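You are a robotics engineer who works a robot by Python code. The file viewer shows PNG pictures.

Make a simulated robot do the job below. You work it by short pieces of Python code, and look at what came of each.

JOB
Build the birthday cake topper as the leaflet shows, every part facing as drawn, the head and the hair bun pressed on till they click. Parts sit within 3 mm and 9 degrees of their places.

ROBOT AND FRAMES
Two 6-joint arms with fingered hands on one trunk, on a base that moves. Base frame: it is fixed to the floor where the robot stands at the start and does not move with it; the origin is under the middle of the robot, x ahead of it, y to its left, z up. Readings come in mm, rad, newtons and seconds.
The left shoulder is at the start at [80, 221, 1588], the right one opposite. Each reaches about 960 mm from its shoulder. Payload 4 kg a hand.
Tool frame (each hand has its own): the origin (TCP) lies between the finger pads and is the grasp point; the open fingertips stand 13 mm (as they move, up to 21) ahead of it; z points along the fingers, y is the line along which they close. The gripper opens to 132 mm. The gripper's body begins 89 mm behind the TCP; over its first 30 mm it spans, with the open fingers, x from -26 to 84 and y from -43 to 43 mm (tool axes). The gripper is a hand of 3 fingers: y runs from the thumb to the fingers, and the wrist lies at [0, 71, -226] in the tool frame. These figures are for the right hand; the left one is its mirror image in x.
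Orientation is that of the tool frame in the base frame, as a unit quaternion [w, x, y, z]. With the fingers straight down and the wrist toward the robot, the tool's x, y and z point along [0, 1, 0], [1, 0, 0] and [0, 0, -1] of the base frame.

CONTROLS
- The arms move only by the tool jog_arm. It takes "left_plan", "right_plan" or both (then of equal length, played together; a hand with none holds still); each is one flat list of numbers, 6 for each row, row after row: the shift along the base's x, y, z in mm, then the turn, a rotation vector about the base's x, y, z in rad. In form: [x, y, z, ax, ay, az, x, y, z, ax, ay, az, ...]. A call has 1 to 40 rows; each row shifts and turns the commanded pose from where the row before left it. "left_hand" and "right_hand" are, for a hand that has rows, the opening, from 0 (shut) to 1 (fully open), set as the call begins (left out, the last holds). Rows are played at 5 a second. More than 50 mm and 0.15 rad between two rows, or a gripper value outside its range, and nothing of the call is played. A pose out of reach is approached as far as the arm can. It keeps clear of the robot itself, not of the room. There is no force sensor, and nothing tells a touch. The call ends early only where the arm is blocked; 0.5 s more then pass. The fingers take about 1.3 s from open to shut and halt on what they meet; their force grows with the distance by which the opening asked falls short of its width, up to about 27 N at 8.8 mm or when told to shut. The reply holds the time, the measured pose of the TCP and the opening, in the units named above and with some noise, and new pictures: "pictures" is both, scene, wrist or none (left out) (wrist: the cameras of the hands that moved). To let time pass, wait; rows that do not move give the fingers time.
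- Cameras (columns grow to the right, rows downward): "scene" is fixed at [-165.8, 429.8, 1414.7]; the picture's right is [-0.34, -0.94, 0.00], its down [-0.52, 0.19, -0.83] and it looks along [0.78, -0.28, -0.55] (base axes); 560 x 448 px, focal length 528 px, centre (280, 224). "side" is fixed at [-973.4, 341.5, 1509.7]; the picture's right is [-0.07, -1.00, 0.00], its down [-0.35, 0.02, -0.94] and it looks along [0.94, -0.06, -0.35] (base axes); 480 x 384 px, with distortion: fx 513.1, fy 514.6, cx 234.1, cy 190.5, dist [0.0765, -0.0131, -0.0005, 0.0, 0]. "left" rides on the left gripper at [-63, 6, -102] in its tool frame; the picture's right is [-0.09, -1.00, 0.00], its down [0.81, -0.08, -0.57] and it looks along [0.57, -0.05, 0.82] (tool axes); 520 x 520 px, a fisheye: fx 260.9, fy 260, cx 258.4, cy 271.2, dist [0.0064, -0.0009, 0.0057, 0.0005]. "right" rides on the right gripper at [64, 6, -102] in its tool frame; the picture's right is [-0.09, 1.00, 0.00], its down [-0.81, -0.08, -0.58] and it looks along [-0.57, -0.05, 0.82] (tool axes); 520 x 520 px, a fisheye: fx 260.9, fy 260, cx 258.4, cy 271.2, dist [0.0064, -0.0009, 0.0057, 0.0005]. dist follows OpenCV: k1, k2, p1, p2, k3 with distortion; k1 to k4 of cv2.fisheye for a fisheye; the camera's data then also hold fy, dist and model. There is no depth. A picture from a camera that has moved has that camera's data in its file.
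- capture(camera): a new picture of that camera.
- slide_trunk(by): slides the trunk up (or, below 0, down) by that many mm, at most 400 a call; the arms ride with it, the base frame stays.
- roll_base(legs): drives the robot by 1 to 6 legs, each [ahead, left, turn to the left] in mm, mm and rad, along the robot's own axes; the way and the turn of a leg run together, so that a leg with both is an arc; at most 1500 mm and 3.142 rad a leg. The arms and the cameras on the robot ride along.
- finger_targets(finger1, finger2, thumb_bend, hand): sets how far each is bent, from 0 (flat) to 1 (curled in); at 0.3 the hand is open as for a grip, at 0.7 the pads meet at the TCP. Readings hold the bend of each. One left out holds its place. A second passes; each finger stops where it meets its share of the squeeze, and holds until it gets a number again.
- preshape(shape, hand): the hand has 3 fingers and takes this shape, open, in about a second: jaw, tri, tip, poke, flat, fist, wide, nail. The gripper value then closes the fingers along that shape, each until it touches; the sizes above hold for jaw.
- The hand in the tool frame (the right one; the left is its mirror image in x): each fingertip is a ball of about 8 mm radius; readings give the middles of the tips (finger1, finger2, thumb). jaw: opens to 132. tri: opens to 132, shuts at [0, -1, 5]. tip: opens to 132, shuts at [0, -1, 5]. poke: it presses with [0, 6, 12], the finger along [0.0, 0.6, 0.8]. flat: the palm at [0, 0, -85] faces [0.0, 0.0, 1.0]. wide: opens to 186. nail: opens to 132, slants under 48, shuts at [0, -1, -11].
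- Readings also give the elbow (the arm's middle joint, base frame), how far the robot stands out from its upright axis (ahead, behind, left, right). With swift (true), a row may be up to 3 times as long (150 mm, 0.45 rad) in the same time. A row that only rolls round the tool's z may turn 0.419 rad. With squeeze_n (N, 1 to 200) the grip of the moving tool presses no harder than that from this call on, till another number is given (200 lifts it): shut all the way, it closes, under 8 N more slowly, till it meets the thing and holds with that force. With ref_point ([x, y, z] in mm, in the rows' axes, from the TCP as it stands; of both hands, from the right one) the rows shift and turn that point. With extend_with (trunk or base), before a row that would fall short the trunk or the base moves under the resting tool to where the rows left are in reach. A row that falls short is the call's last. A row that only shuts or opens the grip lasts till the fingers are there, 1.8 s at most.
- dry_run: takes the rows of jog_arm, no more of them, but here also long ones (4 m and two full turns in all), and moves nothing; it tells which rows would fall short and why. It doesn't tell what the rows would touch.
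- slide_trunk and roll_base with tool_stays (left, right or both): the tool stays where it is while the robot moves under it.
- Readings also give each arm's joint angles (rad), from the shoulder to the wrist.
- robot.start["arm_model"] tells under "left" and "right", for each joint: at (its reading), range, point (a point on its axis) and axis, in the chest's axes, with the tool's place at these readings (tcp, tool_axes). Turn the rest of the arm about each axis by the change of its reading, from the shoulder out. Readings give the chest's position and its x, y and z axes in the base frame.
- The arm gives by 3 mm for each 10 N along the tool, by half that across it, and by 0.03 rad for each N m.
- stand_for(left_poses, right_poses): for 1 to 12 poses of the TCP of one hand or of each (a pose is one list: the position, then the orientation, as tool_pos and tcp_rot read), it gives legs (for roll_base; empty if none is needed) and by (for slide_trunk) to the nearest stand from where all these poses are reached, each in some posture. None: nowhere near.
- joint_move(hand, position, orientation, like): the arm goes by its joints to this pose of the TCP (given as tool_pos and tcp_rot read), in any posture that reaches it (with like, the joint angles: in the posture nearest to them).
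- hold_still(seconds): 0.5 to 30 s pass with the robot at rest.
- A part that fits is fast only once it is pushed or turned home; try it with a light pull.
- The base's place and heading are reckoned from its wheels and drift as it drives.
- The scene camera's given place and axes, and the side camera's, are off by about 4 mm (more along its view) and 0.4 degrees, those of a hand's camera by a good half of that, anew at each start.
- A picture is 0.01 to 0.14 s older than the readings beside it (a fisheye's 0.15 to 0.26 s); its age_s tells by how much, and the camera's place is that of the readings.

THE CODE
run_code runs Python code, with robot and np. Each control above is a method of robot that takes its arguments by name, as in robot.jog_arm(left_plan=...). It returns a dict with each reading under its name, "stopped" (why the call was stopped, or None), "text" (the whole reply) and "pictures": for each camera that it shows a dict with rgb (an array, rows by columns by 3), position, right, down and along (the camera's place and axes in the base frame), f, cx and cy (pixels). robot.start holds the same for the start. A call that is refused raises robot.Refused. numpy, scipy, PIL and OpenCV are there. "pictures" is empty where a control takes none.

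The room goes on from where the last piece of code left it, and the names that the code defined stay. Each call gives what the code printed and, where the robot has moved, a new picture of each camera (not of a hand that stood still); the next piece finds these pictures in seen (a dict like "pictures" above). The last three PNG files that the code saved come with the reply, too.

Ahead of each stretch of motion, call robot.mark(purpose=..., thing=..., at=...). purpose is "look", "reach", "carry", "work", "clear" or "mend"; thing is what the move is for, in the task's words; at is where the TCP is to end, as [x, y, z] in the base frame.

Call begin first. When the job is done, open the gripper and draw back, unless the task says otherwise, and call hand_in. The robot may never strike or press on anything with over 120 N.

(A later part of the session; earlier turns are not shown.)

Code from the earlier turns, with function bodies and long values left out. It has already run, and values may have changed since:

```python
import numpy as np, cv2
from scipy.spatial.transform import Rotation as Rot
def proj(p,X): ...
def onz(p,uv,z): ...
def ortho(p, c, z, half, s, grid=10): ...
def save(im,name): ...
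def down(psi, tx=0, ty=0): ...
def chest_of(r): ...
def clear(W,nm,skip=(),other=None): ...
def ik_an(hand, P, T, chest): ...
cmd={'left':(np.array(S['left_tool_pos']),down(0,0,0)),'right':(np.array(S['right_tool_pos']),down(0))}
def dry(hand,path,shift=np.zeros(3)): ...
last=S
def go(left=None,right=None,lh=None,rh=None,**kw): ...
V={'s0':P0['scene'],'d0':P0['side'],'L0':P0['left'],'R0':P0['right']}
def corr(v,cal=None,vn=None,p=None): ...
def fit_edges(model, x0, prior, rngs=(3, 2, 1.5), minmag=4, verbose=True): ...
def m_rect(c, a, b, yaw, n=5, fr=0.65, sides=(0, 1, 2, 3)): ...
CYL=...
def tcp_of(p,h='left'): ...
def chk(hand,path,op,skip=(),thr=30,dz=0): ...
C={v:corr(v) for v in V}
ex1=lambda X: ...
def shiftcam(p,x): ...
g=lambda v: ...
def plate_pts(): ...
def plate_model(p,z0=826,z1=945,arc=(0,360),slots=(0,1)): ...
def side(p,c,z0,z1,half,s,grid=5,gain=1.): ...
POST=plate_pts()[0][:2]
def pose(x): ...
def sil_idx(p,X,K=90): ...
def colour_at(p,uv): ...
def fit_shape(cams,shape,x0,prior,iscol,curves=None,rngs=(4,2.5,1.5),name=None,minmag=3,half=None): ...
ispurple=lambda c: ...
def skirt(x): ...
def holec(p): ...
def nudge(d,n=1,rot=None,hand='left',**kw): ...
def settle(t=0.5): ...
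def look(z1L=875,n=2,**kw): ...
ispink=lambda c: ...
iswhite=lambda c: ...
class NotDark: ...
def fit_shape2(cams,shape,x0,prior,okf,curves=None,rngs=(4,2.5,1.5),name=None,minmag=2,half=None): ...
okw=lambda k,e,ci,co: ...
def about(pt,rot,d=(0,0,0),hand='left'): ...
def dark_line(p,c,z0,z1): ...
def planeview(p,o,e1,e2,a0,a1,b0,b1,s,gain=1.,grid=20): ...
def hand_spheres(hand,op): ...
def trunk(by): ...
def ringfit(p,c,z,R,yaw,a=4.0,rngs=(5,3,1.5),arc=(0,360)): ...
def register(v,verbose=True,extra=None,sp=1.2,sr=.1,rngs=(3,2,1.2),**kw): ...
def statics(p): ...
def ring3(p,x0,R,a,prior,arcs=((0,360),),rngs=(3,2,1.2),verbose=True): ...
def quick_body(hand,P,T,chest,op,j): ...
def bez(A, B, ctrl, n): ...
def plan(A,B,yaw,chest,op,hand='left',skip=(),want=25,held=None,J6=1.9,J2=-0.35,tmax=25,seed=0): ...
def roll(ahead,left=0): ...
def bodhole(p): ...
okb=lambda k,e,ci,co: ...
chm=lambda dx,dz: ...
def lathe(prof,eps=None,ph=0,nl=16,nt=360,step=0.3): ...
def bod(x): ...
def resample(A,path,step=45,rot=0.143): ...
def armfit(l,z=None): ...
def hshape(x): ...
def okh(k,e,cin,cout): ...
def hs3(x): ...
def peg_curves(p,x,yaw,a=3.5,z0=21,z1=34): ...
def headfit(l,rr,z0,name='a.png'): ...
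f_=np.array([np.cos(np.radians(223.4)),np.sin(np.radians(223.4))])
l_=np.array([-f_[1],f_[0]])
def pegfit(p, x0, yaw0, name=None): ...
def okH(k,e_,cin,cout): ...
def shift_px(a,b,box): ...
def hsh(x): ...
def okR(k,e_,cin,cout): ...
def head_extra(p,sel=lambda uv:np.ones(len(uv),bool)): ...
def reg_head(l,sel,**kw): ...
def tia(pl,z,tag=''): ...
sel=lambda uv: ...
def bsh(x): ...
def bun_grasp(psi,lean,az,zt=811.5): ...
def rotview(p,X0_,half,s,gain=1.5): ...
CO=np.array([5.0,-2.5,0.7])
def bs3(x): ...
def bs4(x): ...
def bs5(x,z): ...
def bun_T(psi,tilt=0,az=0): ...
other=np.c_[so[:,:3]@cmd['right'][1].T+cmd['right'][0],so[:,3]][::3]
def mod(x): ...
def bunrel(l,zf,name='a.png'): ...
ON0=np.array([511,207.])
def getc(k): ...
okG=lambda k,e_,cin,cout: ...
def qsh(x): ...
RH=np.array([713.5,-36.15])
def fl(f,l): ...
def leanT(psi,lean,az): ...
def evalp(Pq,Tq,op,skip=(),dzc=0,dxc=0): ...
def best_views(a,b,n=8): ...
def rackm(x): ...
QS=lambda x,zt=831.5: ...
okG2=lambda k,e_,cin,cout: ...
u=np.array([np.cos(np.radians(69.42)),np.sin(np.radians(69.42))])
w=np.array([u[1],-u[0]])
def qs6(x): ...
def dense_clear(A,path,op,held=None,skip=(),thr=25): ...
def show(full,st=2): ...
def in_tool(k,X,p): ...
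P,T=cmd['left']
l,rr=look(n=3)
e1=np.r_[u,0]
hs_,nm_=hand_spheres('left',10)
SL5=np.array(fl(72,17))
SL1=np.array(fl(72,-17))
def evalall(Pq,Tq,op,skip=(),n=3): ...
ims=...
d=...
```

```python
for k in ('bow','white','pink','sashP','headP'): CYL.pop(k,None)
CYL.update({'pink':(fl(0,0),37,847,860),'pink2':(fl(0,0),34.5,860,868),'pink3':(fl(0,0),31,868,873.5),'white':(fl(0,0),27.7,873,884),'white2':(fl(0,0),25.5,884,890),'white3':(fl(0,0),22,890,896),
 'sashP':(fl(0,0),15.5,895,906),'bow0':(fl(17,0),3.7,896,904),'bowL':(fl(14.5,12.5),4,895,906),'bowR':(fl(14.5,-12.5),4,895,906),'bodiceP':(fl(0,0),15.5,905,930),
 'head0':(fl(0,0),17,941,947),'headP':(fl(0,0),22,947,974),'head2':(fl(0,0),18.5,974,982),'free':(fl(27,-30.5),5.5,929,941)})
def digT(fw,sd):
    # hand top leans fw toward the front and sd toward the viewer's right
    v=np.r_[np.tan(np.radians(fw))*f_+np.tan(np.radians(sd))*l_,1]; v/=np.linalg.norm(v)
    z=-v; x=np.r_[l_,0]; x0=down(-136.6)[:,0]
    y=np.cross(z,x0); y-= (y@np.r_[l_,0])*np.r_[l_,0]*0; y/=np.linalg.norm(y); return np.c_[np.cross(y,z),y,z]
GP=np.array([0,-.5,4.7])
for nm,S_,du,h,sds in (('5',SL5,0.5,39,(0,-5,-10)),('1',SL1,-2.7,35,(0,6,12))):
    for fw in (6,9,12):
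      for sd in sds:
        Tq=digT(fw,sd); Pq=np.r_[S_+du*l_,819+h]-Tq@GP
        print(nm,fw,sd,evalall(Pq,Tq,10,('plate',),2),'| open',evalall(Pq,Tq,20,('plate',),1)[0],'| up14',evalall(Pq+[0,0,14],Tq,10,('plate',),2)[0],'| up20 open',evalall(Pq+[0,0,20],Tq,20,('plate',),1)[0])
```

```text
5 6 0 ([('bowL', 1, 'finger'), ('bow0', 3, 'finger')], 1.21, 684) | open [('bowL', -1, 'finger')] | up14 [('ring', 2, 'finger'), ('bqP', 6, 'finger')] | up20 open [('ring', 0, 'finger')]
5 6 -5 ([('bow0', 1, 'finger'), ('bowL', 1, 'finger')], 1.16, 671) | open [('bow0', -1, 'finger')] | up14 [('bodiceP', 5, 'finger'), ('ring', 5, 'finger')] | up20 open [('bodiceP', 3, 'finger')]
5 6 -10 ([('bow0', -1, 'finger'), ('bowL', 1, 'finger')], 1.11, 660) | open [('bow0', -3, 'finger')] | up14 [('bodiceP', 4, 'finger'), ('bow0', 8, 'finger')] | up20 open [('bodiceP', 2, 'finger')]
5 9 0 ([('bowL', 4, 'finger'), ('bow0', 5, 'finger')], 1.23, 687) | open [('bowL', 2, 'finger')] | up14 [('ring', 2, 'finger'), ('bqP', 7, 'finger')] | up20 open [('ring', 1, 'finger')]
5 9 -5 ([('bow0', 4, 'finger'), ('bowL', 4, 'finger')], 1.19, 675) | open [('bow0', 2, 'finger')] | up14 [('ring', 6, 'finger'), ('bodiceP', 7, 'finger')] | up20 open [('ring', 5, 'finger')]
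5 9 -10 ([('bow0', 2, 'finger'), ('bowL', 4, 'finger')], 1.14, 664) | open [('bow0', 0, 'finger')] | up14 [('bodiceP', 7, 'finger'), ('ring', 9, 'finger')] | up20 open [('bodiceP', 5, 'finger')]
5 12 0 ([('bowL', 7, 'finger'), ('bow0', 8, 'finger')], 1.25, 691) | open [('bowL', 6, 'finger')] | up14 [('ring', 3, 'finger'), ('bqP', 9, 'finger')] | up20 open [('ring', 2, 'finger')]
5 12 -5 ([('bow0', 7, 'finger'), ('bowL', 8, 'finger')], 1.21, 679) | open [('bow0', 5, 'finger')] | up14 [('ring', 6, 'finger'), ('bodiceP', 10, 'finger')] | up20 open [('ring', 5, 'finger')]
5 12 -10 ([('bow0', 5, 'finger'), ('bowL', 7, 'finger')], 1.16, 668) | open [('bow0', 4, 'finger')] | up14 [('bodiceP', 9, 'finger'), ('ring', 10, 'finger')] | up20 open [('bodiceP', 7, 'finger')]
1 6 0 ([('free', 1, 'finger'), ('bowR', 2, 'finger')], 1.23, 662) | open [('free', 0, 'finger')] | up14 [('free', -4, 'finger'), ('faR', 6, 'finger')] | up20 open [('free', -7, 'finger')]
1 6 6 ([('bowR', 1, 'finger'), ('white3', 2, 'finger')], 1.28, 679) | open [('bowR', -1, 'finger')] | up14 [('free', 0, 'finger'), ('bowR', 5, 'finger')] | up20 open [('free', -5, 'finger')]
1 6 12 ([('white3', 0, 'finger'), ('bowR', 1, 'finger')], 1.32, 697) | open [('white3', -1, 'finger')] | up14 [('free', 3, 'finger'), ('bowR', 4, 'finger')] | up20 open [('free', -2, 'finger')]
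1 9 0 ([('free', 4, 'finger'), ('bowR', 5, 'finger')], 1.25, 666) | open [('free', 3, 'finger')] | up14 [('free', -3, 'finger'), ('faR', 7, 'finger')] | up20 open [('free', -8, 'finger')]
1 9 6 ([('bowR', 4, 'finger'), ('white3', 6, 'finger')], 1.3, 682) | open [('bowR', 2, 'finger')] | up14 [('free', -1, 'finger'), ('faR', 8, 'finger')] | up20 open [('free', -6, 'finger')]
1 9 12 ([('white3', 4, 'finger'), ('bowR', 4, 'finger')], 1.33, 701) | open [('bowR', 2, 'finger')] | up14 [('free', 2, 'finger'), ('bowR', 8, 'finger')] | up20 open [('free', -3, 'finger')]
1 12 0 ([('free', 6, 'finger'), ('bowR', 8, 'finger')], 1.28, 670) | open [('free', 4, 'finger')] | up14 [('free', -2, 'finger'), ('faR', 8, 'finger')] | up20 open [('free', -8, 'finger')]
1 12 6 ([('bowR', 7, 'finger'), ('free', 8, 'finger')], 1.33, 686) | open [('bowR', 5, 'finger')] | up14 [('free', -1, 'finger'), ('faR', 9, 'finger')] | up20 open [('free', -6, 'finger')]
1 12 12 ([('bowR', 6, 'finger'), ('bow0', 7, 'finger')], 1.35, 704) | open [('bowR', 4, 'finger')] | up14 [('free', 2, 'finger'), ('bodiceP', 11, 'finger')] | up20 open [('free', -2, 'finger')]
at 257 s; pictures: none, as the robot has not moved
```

```python
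ON0=np.array([510.7,208.0]); FV0=ON0-55*u   # foot centres, model frame (rough)
RT=Rot.from_euler('z',-20.58-223.4,degrees=True).as_matrix()   # plate frame -> rack frame
def leanF(psi,fw,sd):
    v=np.r_[np.tan(np.radians(fw))*f_+np.tan(np.radians(sd))*l_,1]; v/=np.linalg.norm(v)
    ax=np.cross([0,0,1.],v); n=np.linalg.norm(ax)
    return (Rot.from_rotvec(ax/n*np.arcsin(n)).as_matrix() if n>1e-9 else np.eye(3))@down(psi)
def jd(Pq,Tq,dx,dz):
    j,D=ik_an('left',Pq+CO,Tq,chm(dx,dz)); return (round(float(j['J6']),2) if j else None,round(D),round(float(j['J2']),2) if j else None)
for nm,psi,fw,sd in (('A',-136.6,12,0),('A',-136.6,8,0),('A2',43.4,15,0),('B',-46.6,0,0),('B',-46.6,10,0),('B',-46.6,10,-10),('B2',133.4,30,0)):
    Tq=leanF(psi,fw,sd)
    for dx,dz in ((0,0),(0,-50),(-40,0),(-40,-50),(40,0)):
        print(nm,fw,sd,'base',dx,'trunk',dz,'pick5',jd(np.r_[FV0,859+14],RT@Tq,dx,dz),'pick1',jd(np.r_[ON0,855+14],RT@Tq,dx,dz),'| place5',jd(np.r_[SL5,862],Tq,dx,dz),jd(np.r_[SL5,878],Tq,dx,dz)[0],'place1',jd(np.r_[SL1,858],Tq,dx,dz),jd(np.r_[SL1,874],Tq,dx,dz)[0])
```

```text
A 12 0 base 0 trunk 0 pick5 (2.09, 612, 0.08) pick1 (2.05, 621, 0.11) | place5 (1.25, 691, 0.46) 1.29 place1 (1.27, 672, 0.34) 1.31
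A 12 0 base 0 trunk -50 pick5 (2.25, 571, 0.03) pick1 (2.21, 581, 0.06) | place5 (1.36, 655, 0.37) 1.4 place1 (1.38, 635, 0.27) 1.41
A 12 0 base -40 trunk 0 pick5 (2.07, 635, 0.19) pick1 (2.03, 645, 0.22) | place5 (1.16, 711, 0.6) 1.21 place1 (1.2, 691, 0.45) 1.24
A 12 0 base -40 trunk -50 pick5 (2.23, 596, 0.14) pick1 (2.19, 606, 0.17) | place5 (1.29, 675, 0.47) 1.33 place1 (1.31, 654, 0.36) 1.34
A 12 0 base 40 trunk 0 pick5 (2.1, 591, -0.03) pick1 (2.06, 599, -0.0) | place5 (1.32, 674, 0.36) 1.36 place1 (1.34, 656, 0.25) 1.38
A 8 0 base 0 trunk 0 pick5 (2.05, 597, 0.03) pick1 (2.01, 607, 0.06) | place5 (1.22, 686, 0.44) 1.26 place1 (1.24, 667, 0.33) 1.28
A 8 0 base 0 trunk -50 pick5 (2.2, 557, -0.01) pick1 (2.16, 566, 0.02) | place5 (1.34, 650, 0.37) 1.38 place1 (1.35, 629, 0.26) 1.39
A 8 0 base -40 trunk 0 pick5 (2.04, 620, 0.13) pick1 (2.0, 630, 0.17) | place5 (1.13, 706, 0.58) 1.18 place1 (1.17, 686, 0.43) 1.21
A 8 0 base -40 trunk -50 pick5 (2.19, 581, 0.09) pick1 (2.15, 591, 0.13) | place5 (1.27, 671, 0.47) 1.31 place1 (1.29, 649, 0.35) 1.32
A 8 0 base 40 trunk 0 pick5 (2.05, 577, -0.07) pick1 (2.01, 585, -0.05) | place5 (1.29, 668, 0.34) 1.33 place1 (1.31, 649, 0.24) 1.35
A2 15 0 base 0 trunk 0 pick5 (0.81, 523, -0.28) pick1 (0.85, 533, -0.24) | place5 (1.28, 681, 0.46) 1.34 place1 (1.33, 662, 0.35) 1.38
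A2 15 0 base 0 trunk -50 pick5 (0.95, 478, -0.31) pick1 (0.99, 489, -0.27) | place5 (1.45, 647, 0.4) 1.5 place1 (1.48, 626, 0.3) 1.53
A2 15 0 base -40 trunk 0 pick5 (0.84, 541, -0.18) pick1 (0.87, 552, -0.13) | place5 (1.21, 706, 0.62) 1.28 place1 (1.28, 686, 0.48) 1.35
A2 15 0 base -40 trunk -50 pick5 (0.98, 498, -0.21) pick1 (1.01, 510, -0.16) | place5 (1.41, 673, 0.52) 1.46 place1 (1.46, 651, 0.41) 1.51
A2 15 0 base 40 trunk 0 pick5 (0.77, 508, -0.37) pick1 (0.82, 517, -0.34) | place5 (1.31, 658, 0.34) 1.37 place1 (1.34, 639, 0.24) 1.39
B 0 0 base 0 trunk 0 pick5 (1.57, 546, -0.19) pick1 (1.67, 563, -0.12) | place5 (None, 737, None) None place1 (1.62, 715, 0.68) 1.73
B 0 0 base 0 trunk -50 pick5 (1.69, 503, -0.22) pick1 (1.79, 520, -0.15) | place5 (1.8, 704, 0.68) 1.88 place1 (1.88, 681, 0.53) 1.94
B 0 0 base -40 trunk 0 pick5 (1.58, 566, -0.09) pick1 (1.66, 584, -0.01) | place5 (None, 762, None) None place1 (None, 740, None) None
B 0 0 base -40 trunk -50 pick5 (1.7, 524, -0.12) pick1 (1.78, 542, -0.05) | place5 (None, 730, None) None place1 (1.77, 707, 0.7) 1.85
B 0 0 base 40 trunk 0 pick5 (1.56, 529, -0.29) pick1 (1.67, 545, -0.21) | place5 (1.65, 713, 0.66) 1.75 place1 (1.75, 692, 0.5) 1.82
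B 10 0 base 0 trunk 0 pick5 (1.67, 567, -0.09) pick1 (1.74, 583, -0.03) | place5 (None, 734, None) None place1 (1.63, 712, 0.64) 1.73
B 10 0 base 0 trunk -50 pick5 (1.79, 524, -0.13) pick1 (1.87, 542, -0.06) | place5 (1.8, 701, 0.65) 1.88 place1 (1.88, 678, 0.51) 1.94
B 10 0 base -40 trunk 0 pick5 (1.67, 588, 0.01) pick1 (1.73, 605, 0.08) | place5 (None, 757, None) None place1 (None, 735, None) None
B 10 0 base -40 trunk -50 pick5 (1.8, 547, -0.02) pick1 (1.86, 565, 0.04) | place5 (None, 725, None) 1.72 place1 (1.78, 702, 0.65) 1.85
B 10 0 base 40 trunk 0 pick5 (1.65, 548, -0.2) pick1 (1.75, 563, -0.13) | place5 (1.66, 711, 0.64) 1.75 place1 (1.75, 691, 0.48) 1.82
B 10 -10 base 0 trunk 0 pick5 (1.56, 553, -0.13) pick1 (1.63, 566, -0.08) | place5 (1.56, 699, 0.56) 1.64 place1 (1.62, 678, 0.43) 1.68
B 10 -10 base 0 trunk -50 pick5 (1.69, 510, -0.16) pick1 (1.76, 524, -0.11) | place5 (1.77, 665, 0.47) 1.82 place1 (1.8, 643, 0.36) 1.85
B 10 -10 base -40 trunk 0 pick5 (1.57, 574, -0.03) pick1 (1.63, 588, 0.02) | place5 (None, 722, None) 1.51 place1 (1.53, 701, 0.57) 1.61
B 10 -10 base -40 trunk -50 pick5 (1.7, 533, -0.06) pick1 (1.76, 547, -0.01) | place5 (1.68, 690, 0.6) 1.75 place1 (1.74, 667, 0.47) 1.8
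B 10 -10 base 40 trunk 0 pick5 (1.53, 534, -0.23) pick1 (1.61, 546, -0.18) | place5 (1.64, 677, 0.43) 1.71 place1 (1.68, 657, 0.32) 1.73
B2 30 0 base 0 trunk 0 pick5 (1.71, 619, 0.08) pick1 (1.61, 621, 0.08) | place5 (0.5, 655, 0.23) 0.53 place1 (0.5, 638, 0.13) 0.54
B2 30 0 base 0 trunk -50 pick5 (1.84, 578, 0.03) pick1 (1.73, 580, 0.03) | place5 (0.61, 615, 0.17) 0.65 place1 (0.61, 598, 0.08) 0.65
B2 30 0 base -40 trunk 0 pick5 (1.67, 639, 0.18) pick1 (1.58, 643, 0.19) | place5 (0.43, 672, 0.32) 0.47 place1 (0.44, 655, 0.22) 0.48
B2 30 0 base -40 trunk -50 pick5 (1.8, 600, 0.13) pick1 (1.7, 604, 0.14) | place5 (0.56, 634, 0.25) 0.6 place1 (0.56, 615, 0.16) 0.6
B2 30 0 base 40 trunk 0 pick5 (1.75, 600, -0.02) pick1 (1.63, 601, -0.02) | place5 (0.56, 639, 0.15) 0.6 place1 (0.57, 624, 0.06) 0.6
at 257 s; pictures: none, as the robot has not moved
```

```python
robot.mark(purpose='look',thing='digits',at=[601,-135,925])
r=robot.preshape(shape='tip',hand='right')
print({k:r[k] for k in ('right_shape','right_bend','right_fingertips','right_opening','clock')})
print(last['right_fingertips'])
```

```text
{'right_shape': 'tip', 'right_bend': [0.3, 0.3, 0.3], 'right_fingertips': [[12.6, 73.9, 4.8], [-11.4, 74.4, 5.3], [-0.1, -74.9, 3.6]], 'right_opening': 132.0, 'clock': 258.3}
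[[12.6, 73.9, 4.8], [-11.4, 74.4, 5.3], [-0.1, -74.9, 3.6]]
at 258 s; pictures: scene, side
```

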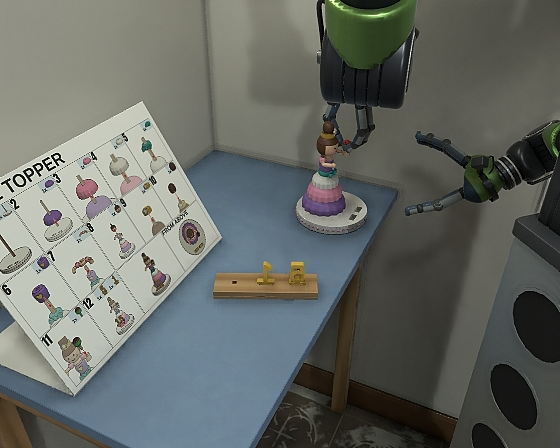

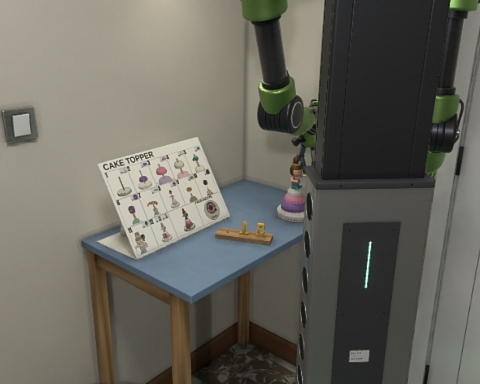

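```python
last['clock']=258.3
def digpose(side_,alpha,sd,fw):
    T0=down(-136.6+(0 if side_==1 else 180)+alpha)
    return Rot.from_rotvec(np.radians(-fw)*np.r_[np.cross([0,0,1.],np.r_[-f_,0])]).as_matrix()@Rot.from_rotvec(np.radians(sd)*np.cross([0,0,1.],np.r_[l_,0])).as_matrix()@T0
Tq=digpose(1,0,20,10); print(-Tq[:2,2]@l_,-Tq[:2,2]@f_)
def midpt(alpha): return np.array([{-30:6,0:0,30:-6}[alpha],-.5,4.7])
Tq=digpose(1,-30,0,0); print('pinch line',Tq@np.array([12,20.8,0])/24,f_)
def ev(Pq,Tq,op,skip):
    j,D=ik_an('left',Pq+CO,Tq,chm(0,0))
    if j is None: return 9,D,(-99,'',''),0
    W_,nm=quick_body('left',Pq,Tq,chm(0,0),op,j); cl=clear(W_,nm,skip,None); k=min(cl,key=lambda k:cl[k][0])
    return float(j['J6']),D,(round(float(cl[k][0])),k,cl[k][1]),float(j['J2'])
CYL['one']=(tuple(ON0),12,815,859); CYL['five']=(tuple(FV0),13,815,859)
RES={}
for nm,S_,R0,du,h in (('5',SL5,FV0,0.5,34),('1',SL1,ON0,0,35)):
    if nm=='1': CYL['fiveP']=(tuple(SL5+4*l_),9,819,863); CYL['fiveP2']=(tuple(SL5-6*l_),6.5,819,863)
    res=[]
    for side_ in (1,-1):
      for alpha in (-30,0,30):
        for fw in (0,6):
          for sd in range(-60,46,5):
            Tq=digpose(side_,alpha,sd,fw); Pq=np.r_[S_+du*l_,819+h]-Tq@midpt(alpha); op=10 if alpha==0 else 5
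            Tk=RT@Tq; Pk=np.r_[R0+du*u,815+h]-Tk@midpt(alpha)
            sk=('five',) if nm=='5' else ('one','five')
            E=[ev(Pq,Tq,op+10,('plate','one','five')),ev(Pq+[0,0,14],Tq,op,('plate','one','five')),ev(Pk,Tk,op+16,sk+('rack',)),ev(Pk+[0,0,14],Tk,op,sk+('rack',))]
            J=max(q[0] for q in E); D=max(q[1] for q in E); Jm=min(q[0] for q in E); J2=min(q[3] for q in E)
            if J<1.87 and D<708 and Jm>.3: res.append((min(q[2][0] for q in E),side_,alpha,sd,fw,[q[2] for q in E],round(J,2),round(D),round(Jm,2),round(J2,2)))
    RES[nm]=res; print(nm)
    for side_ in (1,-1):
      for alpha in (-30,0,30):
        for r_ in sorted([r_ for r_ in res if r_[1]==side_ and r_[2]==alpha],key=lambda r_:-r_[0])[:3]: print('  ',r_)
CYL.pop('fiveP'); CYL.pop('fiveP2')
```

```text
0.3420201433256687 0.16317591116653485
pinch line [-0.73 -0.69  0.  ] [-0.73 -0.69]
5
   (-6, 1, -30, 0, 0, [(-6, 'bqP', 'body'), (-6, 'ring', 'finger'), (32, 'one', 'tip'), (34, 'one', 'tip')], 1.85, 656, 0.84, -0.1)
   (-10, 1, -30, 5, 0, [(-10, 'bqP', 'body'), (-9, 'ring', 'finger'), (31, 'one', 'tip'), (34, 'one', 'tip')], 1.83, 667, 0.9, -0.1)
   (-10, 1, -30, 15, 0, [(-10, 'bqP', 'body'), (-6, 'bqP', 'body'), (29, 'one', 'tip'), (33, 'one', 'tip')], 1.8, 695, 0.98, -0.08)
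   (-1, 1, 30, -45, 6, [(-1, 'pink2', 'tip'), (4, 'white2', 'finger'), (16, 'one', 'tip'), (24, 'one', 'tip')], 1.87, 637, 0.82, 0.05)
   (-2, 1, 30, -50, 6, [(-2, 'pink2', 'finger'), (4, 'white', 'finger'), (18, 'one', 'tip'), (26, 'one', 'tip')], 1.86, 650, 0.73, 0.04)
   (-3, 1, 30, -55, 6, [(-3, 'pink2', 'finger'), (4, 'white', 'finger'), (20, 'one', 'tip'), (27, 'one', 'tip')], 1.86, 664, 0.65, 0.02)
   (5, -1, -30, -20, 6, [(5, 'white3', 'finger'), (6, 'ring', 'finger'), (11, 'one', 'tip'), (16, 'one', 'tip')], 1.43, 667, 0.66, -0.34)
   (5, -1, -30, -15, 6, [(5, 'bowL', 'finger'), (5, 'ring', 'finger'), (10, 'one', 'tip'), (14, 'one', 'tip')], 1.47, 678, 0.69, -0.34)
   (4, -1, -30, -25, 6, [(4, 'white3', 'finger'), (8, 'ring', 'finger'), (11, 'one', 'tip'), (17, 'one', 'tip')], 1.38, 658, 0.66, -0.33)
   (1, -1, 0, -5, 6, [(1, 'white3', 'finger'), (1, 'ring', 'finger'), (27, 'one', 'tip'), (24, 'one', 'tip')], 1.36, 683, 0.54, -0.36)
   (0, -1, 0, -15, 6, [(0, 'purple', 'tip'), (5, 'ring', 'finger'), (28, 'one', 'tip'), (25, 'one', 'tip')], 1.3, 663, 0.59, -0.36)
   (0, -1, 0, -10, 6, [(0, 'white3', 'finger'), (2, 'ring', 'finger'), (27, 'one', 'tip'), (25, 'one', 'tip')], 1.33, 672, 0.55, -0.36)
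   (4, -1, 30, 5, 6, [(4, 'white3', 'finger'), (10, 'bow0', 'finger'), (29, 'one', 'tip'), (33, 'one', 'tip')], 1.16, 678, 0.66, -0.34)
   (4, -1, 30, 10, 6, [(4, 'purple', 'tip'), (9, 'bqP', 'finger'), (27, 'one', 'tip'), (31, 'one', 'tip')], 1.18, 691, 0.65, -0.33)
   (4, -1, 30, 15, 6, [(4, 'purple', 'tip'), (5, 'bqP', 'finger'), (26, 'one', 'tip'), (30, 'one', 'tip')], 1.19, 705, 0.66, -0.32)
1
   (-1, 1, -30, 5, 6, [(-1, 'bow0', 'finger'), (6, 'bow0', 'finger'), (41, 'table', 'tip'), (55, 'table', 'tip')], 1.86, 648, 0.96, -0.01)
   (-1, 1, -30, 10, 6, [(-1, 'white3', 'finger'), (4, 'bow0', 'finger'), (41, 'table', 'tip'), (55, 'table', 'tip')], 1.85, 660, 1.02, 0.0)
   (-2, 1, -30, 15, 6, [(-2, 'white3', 'finger'), (4, 'bow0', 'finger'), (42, 'table', 'tip'), (55, 'table', 'tip')], 1.85, 674, 1.07, 0.02)
   (6, 1, 30, -55, 0, [(6, 'purple', 'tip'), (17, 'fiveP2', 'tip'), (39, 'table', 'tip'), (57, 'table', 'tip')], 1.77, 640, 0.56, -0.07)
   (6, 1, 30, -60, 6, [(6, 'purple', 'tip'), (19, 'fiveP2', 'tip'), (40, 'table', 'cam'), (54, 'table', 'cam')], 1.82, 669, 0.57, -0.08)
   (6, 1, 30, -55, 6, [(6, 'purple', 'tip'), (17, 'fiveP2', 'tip'), (41, 'table', 'tip'), (55, 'table', 'tip')], 1.83, 654, 0.64, -0.07)
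   (8, -1, -30, -60, 6, [(8, 'purple', 'tip'), (10, 'free', 'finger'), (37, 'table', 'tip'), (54, 'table', 'finger')], 1.03, 645, 0.91, -0.21)
   (7, -1, -30, -55, 6, [(7, 'fiveP2', 'tip'), (8, 'free', 'finger'), (37, 'table', 'tip'), (55, 'table', 'tip')], 1.07, 637, 0.85, -0.24)
   (6, -1, -30, -60, 0, [(6, 'purple', 'tip'), (6, 'free', 'finger'), (39, 'table', 'tip'), (57, 'table', 'tip')], 1.12, 654, 0.9, -0.23)
   (5, -1, 0, -45, 0, [(5, 'purple', 'tip'), (7, 'free', 'finger'), (34, 'table', 'tip'), (48, 'table', 'tip')], 1.23, 653, 0.91, -0.3)
   (5, -1, 0, -40, 0, [(5, 'purple', 'tip'), (5, 'free', 'finger'), (35, 'table', 'tip'), (49, 'table', 'tip')], 1.24, 647, 0.8, -0.33)
   (4, -1, 0, -60, 0, [(4, 'purple', 'tip'), (12, 'purple', 'tip'), (32, 'table', 'tip'), (46, 'table', 'tip')], 1.24, 681, 1.18, -0.17)
   (7, -1, 30, -15, 6, [(7, 'purple', 'tip'), (8, 'free', 'finger'), (37, 'table', 'tip'), (51, 'table', 'tip')], 1.05, 627, 0.74, -0.32)
   (6, -1, 30, -50, 6, [(6, 'purple', 'tip'), (19, 'fiveP2', 'tip'), (24, 'table', 'tip'), (40, 'table', 'tip')], 1.34, 667, 1.11, -0.13)
   (6, -1, 30, -45, 6, [(6, 'purple', 'tip'), (19, 'fiveP2', 'tip'), (26, 'table', 'tip'), (42, 'table', 'tip')], 1.27, 655, 1.05, -0.17)
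at 258 s; pictures: none, as the robot has not moved
```

```python
CYL.update({'purple':(fl(0,0),47,819,836),'purple2':(fl(0,0),45,836,842),'purple3':(fl(0,0),41.5,842,847.5)})
def latpose(alpha,sd,fw):
    return Rot.from_rotvec(np.radians(sd)*np.cross([0,0,1.],np.r_[l_,0])).as_matrix()@Rot.from_rotvec(np.radians(fw)*np.cross([0,0,1.],np.r_[f_,0])).as_matrix()@down(-46.6+alpha)
def ev2(Pq,Tq,op,skip,oth=None,n=2):
    j,D=ik_an('left',Pq+CO,Tq,chm(0,0))
    if j is None: return None,round(D)
    W_,nm=quick_body('left',Pq,Tq,chm(0,0),op,j); cl=clear(W_,nm,skip,oth)
    return round(float(j['J6']),2),round(D),[(round(float(v[0])),k,v[1]) for k,v in sorted(cl.items(),key=lambda kv:kv[1][0])[:n]]
for alpha,mx in ((-19,6),(19,-6)):
    Tq=latpose(alpha,0,0); print('line',(Tq@np.array([2*mx,35,0])/37).round(2),l_)
    for sd in (-5,-10):
        for fw in (0,8,16):
            Tq=latpose(alpha,sd,fw); m=np.array([mx,-.5,4.7]); Pq=np.r_[SL5+.5*l_,819+36.5]-Tq@m; Tk=RT@Tq; Pk=np.r_[FV0+.5*u,815+36.5]-Tk@m
            print(alpha,sd,fw,'place',ev2(Pq,Tq,29,('plate',),other),'up',ev2(Pq+[0,0,16],Tq,19,('plate',),other),'| pick',ev2(Pk,Tk,33,('five','rack'),None,1),ev2(Pk+[0,0,22],Tk,33,('five','rack'),None,1)[:2])
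print('1:')
CYL['fiveP']=(tuple(SL5+4*l_),9,819,863); CYL['fiveP2']=(tuple(SL5-6*l_),6.5,819,863)
for sd in (-35,-40,-45,-50,-55):
    for fw in (0,4):
        Tq=digpose(1,30,sd,fw); m=midpt(30); Pq=np.r_[SL1,819+35]-Tq@m; Tk=RT@Tq; Pk=np.r_[ON0,815+35]-Tk@m
        print(sd,fw,'place',ev2(Pq,Tq,15,('plate','one','five'),other),'up',ev2(Pq+[0,0,16],Tq,5,('plate','one','five'),other),'| pick',ev2(Pk,Tk,20,('one','five','rack'),None,1),ev2(Pk+[0,0,16],Tk,5,('one','five','rack'),None,1)[:2])
CYL.pop('fiveP'); CYL.pop('fiveP2')
```

```text
line [ 0.69 -0.73  0.  ] [ 0.69 -0.73]
-19 -5 0 place (1.52, 712, [(9, 'bqP', 'clamp'), (14, 'headP', 'clamp')]) up (1.61, 701, [(15, 'starP', 'clamp'), (16, 'headP', 'clamp')]) | pick (1.62, 565, [(4, 'one', 'tip')]) (1.68, 546)
-19 -5 8 place (1.52, 714, [(20, 'purple2', 'tip'), (21, 'purple', 'tip')]) up (1.62, 703, [(25, 'free', 'finger'), (28, 'pink', 'tip')]) | pick (1.71, 586, [(4, 'one', 'tip')]) (1.77, 567)
-19 -5 16 place (1.47, 720, [(19, 'other', 'wrist'), (20, 'purple2', 'tip')]) up (1.61, 709, [(28, 'pink', 'tip'), (29, 'pink2', 'tip')]) | pick (1.78, 611, [(3, 'one', 'tip')]) (1.84, 592)
-19 -10 0 place (1.53, 696, [(13, 'headP', 'clamp'), (15, 'bqP', 'clamp')]) up (1.6, 684, [(15, 'headP', 'clamp'), (15, 'starP', 'clamp')]) | pick (1.56, 560, [(6, 'one', 'tip')]) (1.62, 541)
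-19 -10 8 place (1.54, 697, [(19, 'purple2', 'tip'), (20, 'purple', 'tip')]) up (1.61, 686, [(27, 'free', 'finger'), (28, 'pink', 'tip')]) | pick (1.66, 581, [(5, 'one', 'tip')]) (1.72, 562)
-19 -10 16 place (1.53, 704, [(19, 'purple2', 'tip'), (20, 'purple', 'tip')]) up (1.61, 693, [(28, 'pink', 'tip'), (29, 'purple3', 'tip')]) | pick (1.73, 605, [(5, 'one', 'tip')]) (1.8, 587)
line [ 0.69 -0.73  0.  ] [ 0.69 -0.73]
19 -5 0 place (None, 722) up (1.63, 711, [(-5, 'bqP', 'finger'), (-3, 'ring', 'finger')]) | pick (1.26, 541, [(5, 'one', 'tip')]) (1.31, 521)
19 -5 8 place (1.53, 715, [(7, 'ring', 'finger'), (8, 'bqP', 'finger')]) up (1.64, 704, [(0, 'ring', 'finger'), (4, 'bqP', 'finger')]) | pick (1.34, 552, [(5, 'one', 'tip')]) (1.4, 533)
19 -5 16 place (1.53, 712, [(12, 'pink', 'tip'), (12, 'ring', 'finger')]) up (1.63, 701, [(6, 'ring', 'finger'), (10, 'bqP', 'finger')]) | pick (1.43, 569, [(5, 'one', 'tip')]) (1.48, 550)
19 -10 0 place (1.56, 705, [(-1, 'ring', 'finger'), (1, 'bqP', 'finger')]) up (1.64, 694, [(-5, 'ring', 'finger'), (-3, 'bqP', 'finger')]) | pick (1.17, 536, [(6, 'one', 'tip')]) (1.22, 515)
19 -10 8 place (1.56, 698, [(6, 'ring', 'finger'), (9, 'bqP', 'finger')]) up (1.63, 687, [(-2, 'ring', 'finger'), (4, 'bqP', 'finger')]) | pick (1.27, 547, [(6, 'one', 'tip')]) (1.32, 527)
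19 -10 16 place (1.54, 696, [(9, 'ring', 'finger'), (11, 'pink', 'tip')]) up (1.61, 684, [(5, 'ring', 'finger'), (8, 'bqP', 'finger')]) | pick (1.37, 564, [(6, 'one', 'tip')]) (1.42, 545)
1:
-35 0 place (0.95, 615, [(-1, 'fiveP2', 'tip'), (6, 'fiveP', 'tip')]) up (0.99, 602, [(12, 'fiveP2', 'tip'), (16, 'fiveP', 'tip')]) | pick (1.74, 595, [(40, 'table', 'tip')]) (1.79, 581)
-35 4 place (0.98, 618, [(-1, 'fiveP2', 'tip'), (6, 'fiveP', 'tip')]) up (1.02, 604, [(12, 'fiveP2', 'tip'), (16, 'fiveP', 'tip')]) | pick (1.8, 606, [(42, 'table', 'tip')]) (1.85, 592)
-40 0 place (0.86, 614, [(1, 'fiveP2', 'tip'), (7, 'fiveP', 'tip')]) up (0.9, 600, [(14, 'fiveP2', 'tip'), (18, 'fiveP', 'tip')]) | pick (1.73, 604, [(40, 'table', 'tip')]) (1.78, 590)
-40 4 place (0.89, 617, [(1, 'fiveP2', 'tip'), (8, 'fiveP', 'tip')]) up (0.92, 603, [(14, 'fiveP2', 'tip'), (18, 'fiveP', 'tip')]) | pick (1.79, 615, [(41, 'table', 'tip')]) (1.84, 601)
-45 0 place (0.76, 615, [(3, 'fiveP2', 'tip'), (9, 'fiveP', 'tip')]) up (0.79, 601, [(16, 'fiveP2', 'tip'), (19, 'fiveP', 'tip')]) | pick (1.73, 614, [(40, 'table', 'tip')]) (1.78, 600)
-45 4 place (0.79, 618, [(3, 'fiveP2', 'tip'), (9, 'fiveP', 'tip')]) up (0.82, 604, [(15, 'fiveP2', 'tip'), (19, 'fiveP', 'tip')]) | pick (1.78, 625, [(41, 'table', 'tip')]) (1.83, 611)
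-50 0 place (0.66, 618, [(5, 'fiveP2', 'tip'), (10, 'purple2', 'tip')]) up (0.69, 604, [(17, 'fiveP2', 'tip'), (20, 'pink', 'tip')]) | pick (1.73, 627, [(40, 'table', 'tip')]) (1.78, 613)
-50 4 place (0.7, 621, [(5, 'fiveP2', 'tip'), (10, 'purple2', 'tip')]) up (0.73, 607, [(17, 'fiveP2', 'tip'), (20, 'pink', 'tip')]) | pick (1.77, 636, [(41, 'table', 'tip')]) (1.82, 622)
-55 0 place (0.56, 624, [(7, 'fiveP2', 'tip'), (10, 'purple2', 'tip')]) up (0.59, 610, [(19, 'fiveP2', 'tip'), (20, 'pink', 'tip')]) | pick (1.72, 640, [(40, 'table', 'tip')]) (1.78, 626)
-55 4 place (0.61, 627, [(7, 'fiveP2', 'tip'), (10, 'purple2', 'tip')]) up (0.64, 613, [(19, 'fiveP2', 'tip'), (20, 'pink', 'tip')]) | pick (1.76, 650, [(41, 'table', 'tip')]) (1.82, 636)
at 258 s; pictures: none, as the robot has not moved
```

```python
T5p=latpose(-19,-10,6); M5=np.array([6,-.5,4.7]); T5k=RT@T5p
# foot centre of the 5 from the pictures over the rack
for k in ('L68','L71'):
    pk=corr(k,vn={}); c=onz(pk,proj(pk,np.r_[512.5,205.8,819]),819)
    x=fit_edges(lambda x:[(pk,*m_rect([x[0],x[1],819],x[2],4.9,69.42,5,.6,sides=(0,2)))]+[(pk,*m_rect([x[0],x[1],819],x[2],4.9,69.42,14,.95,sides=(1,3)))],[c[0],c[1],14.7],[2,2,.5],rngs=(3,2,1.2),minmag=2)
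print(np.r_[x[:2]]+[-1.5,1])
ON0=np.array([510.7,206.8]); FV0=ON0-55*u
P5k=np.r_[FV0+.5*u,815+36.5]-T5k@M5
P,T=cmd['left']; A1=(P+np.r_[42*f_+4*l_,34],T)
CO=np.array([3.5,-2.3,1.8])
Bh=(P5k+CO+[0,0,25],T5k)
cands=[]
for seed in (1,2,3):
    path=plan(A1,Bh,202,chm(0,0),30,J6=1.82,tmax=14,want=28,seed=seed)
    pp=[(P+[0,0,12],T),(P+[0,0,26],T),(P+np.r_[12*f_+2*l_,34],T),A1]+resample(A1,path,step=30,rot=0.14)
    cands.append(pp); print(len(pp),max(ik_an('left',*q,chm(0,0))[0]['J6'] for q in pp)); dense_clear((P,T),pp,30); show(pp,4); print(dry('left',pp))
```

```text
fit [512.98 205.98  14.94] +- [0.06 0.06 0.06] n [10, 20] mad 0.18
fit [511.44 205.97  15.09] +- [0.05 0.05 0.05] n [10, 20] mad 0.08
[509.94 206.97]
plan cost 952 ctrl [-110.   80.  -27.    0.   -1.   11.   -5.  -15.    8.  -10.   -8.  -12.] rows 35 ends [[17.42, 1.32, 595.91], [9.95, 1.7, 551.88]]
30 1.8042731099171703
[('starP', 2.6, 'tip', '24/152'), ('bunP', 3.7, 'finger', '23/152'), ('bqP', 4.0, 'tip', '1/152'), ('headP', 8.5, 'tip', '4/152'), ('elL', 8.9, 'tip', '0/152'), ('five', 9.0, 'tip', '151/152'), ('shL', 9.5, 'tip', '0/152'), ('faL', 10.1, 'tip', '0/152'), ('head2', 12.0, 'tip', '5/152'), ('ring', 13.3, 'tip', '0/152'), ('tiaraP', 14.6, 'tip', '24/152'), ('head0', 15.3, 'tip', '0/152'), ('neck', 20.2, 'tip', '0/152'), ('one', 20.5, 'tip', '151/152')]
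[718. -37. 970.] tilt 0 psi -151 1.21 0.36 612
[668. -50. 985.] tilt 0 psi -144 1.39 0.28 583
[579.  21. 957.] tilt 4 psi -114 1.66 0.04 537
[519.  72. 934.] tilt 10 psi -83 1.78 -0.15 506
[498.  95. 921.] tilt 16 psi -51 1.78 -0.23 496
[505. 103. 912.] tilt 16 psi -18 1.79 -0.21 506
[511. 116. 901.] tilt 10 psi 13 1.8 -0.15 527
[504. 141. 886.] tilt 10 psi 43 1.73 -0.12 547
[500. 149. 882.] tilt 12 psi 50 1.7 -0.11 552
every row is in reach
plan cost 942 ctrl [-78.  42. -15. -18.  -7.  47.  29. -14.  -7.   3.  -6.   4.] rows 40 ends [[17.42, 1.32, 595.91], [9.95, 1.7, 551.88]]
30 1.8097330365528341
[('starP', 2.8, 'tip', '28/146'), ('bunP', 3.4, 'finger', '29/146'), ('bqP', 4.0, 'tip', '1/146'), ('headP', 8.5, 'tip', '4/146'), ('elL', 8.9, 'tip', '0/146'), ('five', 9.0, 'tip', '145/146'), ('shL', 9.5, 'tip', '0/146'), ('faL', 10.1, 'tip', '0/146'), ('head2', 12.0, 'tip', '5/146'), ('ring', 13.3, 'tip', '0/146'), ('tiaraP', 15.0, 'tip', '28/146'), ('head0', 15.3, 'tip', '0/146'), ('neck', 20.2, 'tip', '0/146'), ('one', 20.5, 'tip', '145/146')]
[718. -37. 970.] tilt 0 psi -151 1.21 0.36 612
[680. -61. 989.] tilt 2 psi -143 1.38 0.31 589
[640. -32. 976.] tilt 10 psi -113 1.61 0.2 564
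[604.  -3. 961.] tilt 16 psi -82 1.77 0.09 541
[574.  25. 946.] tilt 21 psi -50 1.81 -0.02 524
[556.  53. 927.] tilt 21 psi -17 1.77 -0.09 521
[553.  85. 903.] tilt 14 psi 14 1.74 -0.05 546
[516. 135. 885.] tilt 12 psi 43 1.71 -0.08 555
[500. 149. 882.] tilt 12 psi 50 1.7 -0.11 552
every row is in reach
plan cost 962 ctrl [ -5. -55.  35.  -2.  -9.  17.  25. -25. -22.  -2.  -8. -41.] rows 40 ends [[17.42, 1.32, 595.91], [9.95, 1.7, 551.88]]
30 1.8172871554647503
[('bqP', 4.0, 'tip', '1/148'), ('headP', 8.5, 'tip', '4/148'), ('elL', 8.9, 'tip', '0/148'), ('five', 9.0, 'tip', '147/148'), ('shL', 9.5, 'tip', '0/148'), ('faL', 10.1, 'tip', '0/148'), ('head2', 12.0, 'tip', '5/148'), ('ring', 13.3, 'tip', '0/148'), ('head0', 15.3, 'tip', '0/148'), ('tiaraP', 16.6, 'tip', '5/148'), ('bunP', 19.5, 'tip', '5/148'), ('neck', 20.2, 'tip', '0/148'), ('one', 20.5, 'tip', '147/148'), ('starP', 20.9, 'tip', '5/148')]
[718. -37. 970.] tilt 0 psi -151 1.21 0.36 612
[685. -72. 995.] tilt 2 psi -143 1.4 0.35 596
[661. -79. 998.] tilt 9 psi -112 1.7 0.35 595
[629. -56. 972.] tilt 18 psi -83 1.82 0.23 577
[589.  19. 917.] tilt 19 psi -52 1.77 0.05 563
[557.  74. 892.] tilt 15 psi -20 1.79 -0.01 563
[531. 113. 883.] tilt 12 psi 12 1.79 -0.05 561
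[506. 143. 882.] tilt 11 psi 43 1.73 -0.1 554
[500. 149. 882.] tilt 12 psi 50 1.7 -0.11 552
every row is in reach
at 258 s; pictures: scene, side
```

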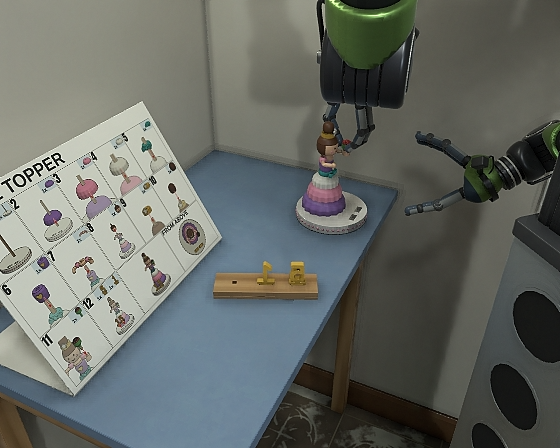

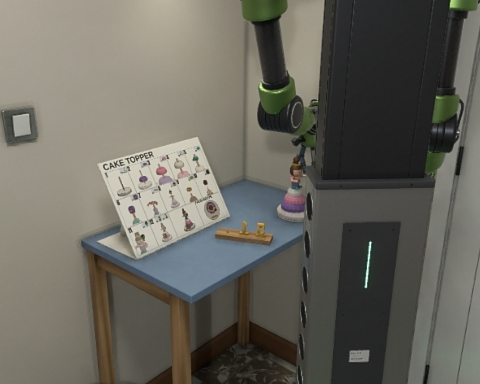

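```python
A1=(P+np.r_[75*f_+2*l_,30],Rot.from_euler('z',14,degrees=True).as_matrix()@T)
ex=[(P+[0,0,12],T),(P+[0,0,26],T),(P+np.r_[12*f_+2*l_,35],T),(P+np.r_[42*f_+4*l_,36],Rot.from_euler('z',6,degrees=True).as_matrix()@T),A1]
cands=[]
for seed in (1,2):
    path=plan(A1,(Bh[0]+[0,0,9],T5k),188,chm(0,0),30,J6=1.82,tmax=18,want=28,seed=seed)
    pp=ex+resample(A1,path,step=30,rot=0.14)+[Bh]
    cands.append(pp); print(len(pp),max(ik_an('left',*q,chm(0,0))[0]['J6'] for q in pp)); dense_clear((P,T),pp,30); show(pp,4); chk('left',pp,30,thr=0)
```

```text
plan cost 894 ctrl [-27.  -6.   2.   2.   3. -23.  13. -22.  -5. -15. -12. -12.] rows 36 ends [[28.65, 1.5, 608.29], [17.94, 1.73, 544.22]]
31 1.7832423705343043
[('bqP', 4.0, 'tip', '1/153'), ('headP', 8.5, 'tip', '4/153'), ('elL', 8.9, 'tip', '0/153'), ('five', 9.0, 'tip', '152/153'), ('shL', 9.5, 'tip', '0/153'), ('faL', 10.1, 'tip', '0/153'), ('head2', 12.0, 'tip', '5/153'), ('ring', 13.3, 'tip', '0/153'), ('head0', 15.3, 'tip', '0/153'), ('tiaraP', 16.6, 'tip', '5/153'), ('bunP', 19.5, 'tip', '5/153'), ('neck', 20.2, 'tip', '0/153'), ('one', 20.5, 'tip', '152/153'), ('starP', 20.9, 'tip', '5/153')]
[718. -37. 970.] tilt 0 psi -151 1.21 0.36 612
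[665. -90. 988.] tilt 0 psi -137 1.5 0.38 608
[597. -36. 961.] tilt 7 psi -111 1.68 0.16 561
[575.  -2. 942.] tilt 16 psi -81 1.75 0.04 541
[561.  31. 926.] tilt 20 psi -48 1.77 -0.04 533
[547.  64. 913.] tilt 18 psi -15 1.78 -0.08 532
[529. 100. 902.] tilt 11 psi 15 1.78 -0.11 535
[507. 139. 893.] tilt 9 psi 44 1.74 -0.12 542
[500. 149. 882.] tilt 12 psi 50 1.7 -0.11 552
left rows 31 ikerr 0.0 q_end [-0.14 -0.22  1.61  0.42 -1.8   1.1 ] margin [1.09 0.93 0.87 2.17 0.12 1.05] maxstep 0.18
    []
   dry: every row is in reach
plan cost 887 ctrl [ 13. -33.  11. -15. -15.  28.  11. -19.   7.   7. -10. -12.] rows 40 ends [[28.65, 1.5, 608.29], [17.94, 1.73, 544.22]]
31 1.812400647259123
[('bqP', 4.0, 'tip', '1/151'), ('headP', 8.5, 'tip', '4/151'), ('elL', 8.9, 'tip', '0/151'), ('five', 9.0, 'tip', '150/151'), ('shL', 9.5, 'tip', '0/151'), ('faL', 10.1, 'tip', '0/151'), ('head2', 12.0, 'tip', '5/151'), ('ring', 13.3, 'tip', '0/151'), ('head0', 15.3, 'tip', '0/151'), ('tiaraP', 16.6, 'tip', '5/151'), ('bunP', 19.5, 'tip', '5/151'), ('neck', 20.2, 'tip', '0/151'), ('one', 20.5, 'tip', '150/151'), ('starP', 20.9, 'tip', '5/151')]
[718. -37. 970.] tilt 0 psi -151 1.21 0.36 612
[665. -90. 988.] tilt 0 psi -137 1.5 0.38 608
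[657. -86. 985.] tilt 11 psi -108 1.67 0.33 596
[646. -75. 980.] tilt 21 psi -80 1.78 0.26 580
[624. -47. 968.] tilt 27 psi -50 1.81 0.16 559
[584.  16. 943.] tilt 25 psi -18 1.8 0.03 540
[540.  87. 915.] tilt 19 psi 13 1.78 -0.06 536
[507. 139. 895.] tilt 13 psi 43 1.74 -0.11 541
[500. 149. 882.] tilt 12 psi 50 1.7 -0.11 552
left rows 31 ikerr 0.0 q_end [-0.14 -0.22  1.61  0.42 -1.8   1.1 ] margin [1.09 0.93 0.89 2.17 0.09 1.05] maxstep 0.18
    []
   dry: every row is in reach
at 258 s; pictures: scene, side
```

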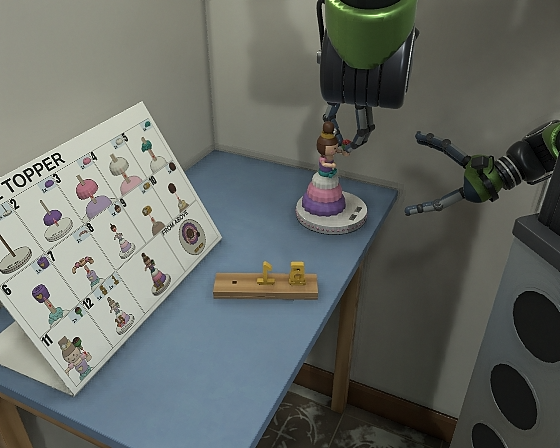

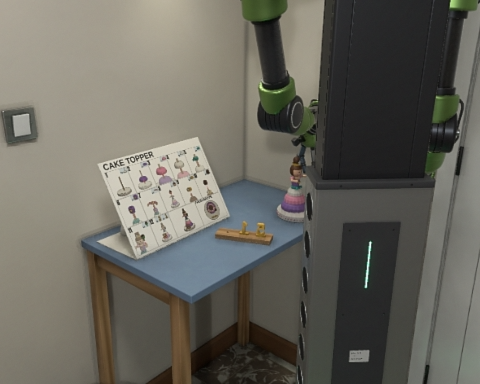

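```python
P,T=cmd['left']
robot.mark(purpose='clear',thing='bouquet',at=[662,-88,987])
go(left=[(P,T)],lh=0.235)
robot.mark(purpose='reach',thing='digit 5',at=[float(v) for v in P5k.round()])
go(left=cands[0])
l,rr=look(n=4)
register(rr,z1=0)
save(side(C[rr],RH,915,990,35,11,gain=1.2),'c.png')
p=corr(l,vn={}); Pt,Tt=tcp_of(V[l])
save(planeview(p,np.r_[FV0+[1.5,-1]+5*w,0],np.r_[u,0],np.array([0,0,1.]),-30,30,805,870,12,gain=1.3,grid=5),'a.png')
save(side(C[rr],FV0,805,895,45,9,gain=1.2),'b.png')
```

```text
t 259.5 stopped None chest [190.3, -20.4, 1586.4] base [183.2, -19.1, -0.007]
left [716.  -35.  956.8] err [-2.09  2.05 -1.2 ] rot(deg) [ 0.2  -0.12  0.19] open 30.2 tips [[-12.3, 22.9, 5.2], [11.9, 23.2, 6.6], [0.3, -25.5, 3.6]] q [-0.61  0.25  1.29 -0.66 -1.27 -1.89]
t 266.4 stopped None chest [188.9, -20.6, 1585.3] base [183.2, -19.1, -0.007]
left [497.7 152.3 881. ] err [-2.48  3.06 -1.05] rot(deg) [-0.51  0.18  0.1 ] open 30.1 tips [[-12.4, 24.2, 5.5], [11.9, 23.2, 6.6], [0.3, -25.5, 3.6]] q [-0.13 -0.22  1.6   0.42 -1.8   1.09]
t 266.9 stopped None chest [188.9, -20.6, 1585.3] base [183.2, -19.1, -0.007]
left [497.7 152.1 881. ] err [-2.48  2.86 -1.05] rot(deg) [-0.4   0.14  0.09] open 30.1 tips [[-12.4, 24.2, 5.5], [11.9, 23.2, 6.6], [0.3, -25.5, 3.6]] q [-0.13 -0.22  1.61  0.42 -1.8   1.09]
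L75 tcp by camera [498.22 152.22 881.05]
R75 fit [-0.79 -0.69  1.92  0.02  0.02  0.14] +- [0.35 0.37 0.43 0.07 0.07 0.1 ] n [74, 20, 20] mad 0.11
at 267 s; pictures: scene, left, side, c.png, a.png, b.png
```

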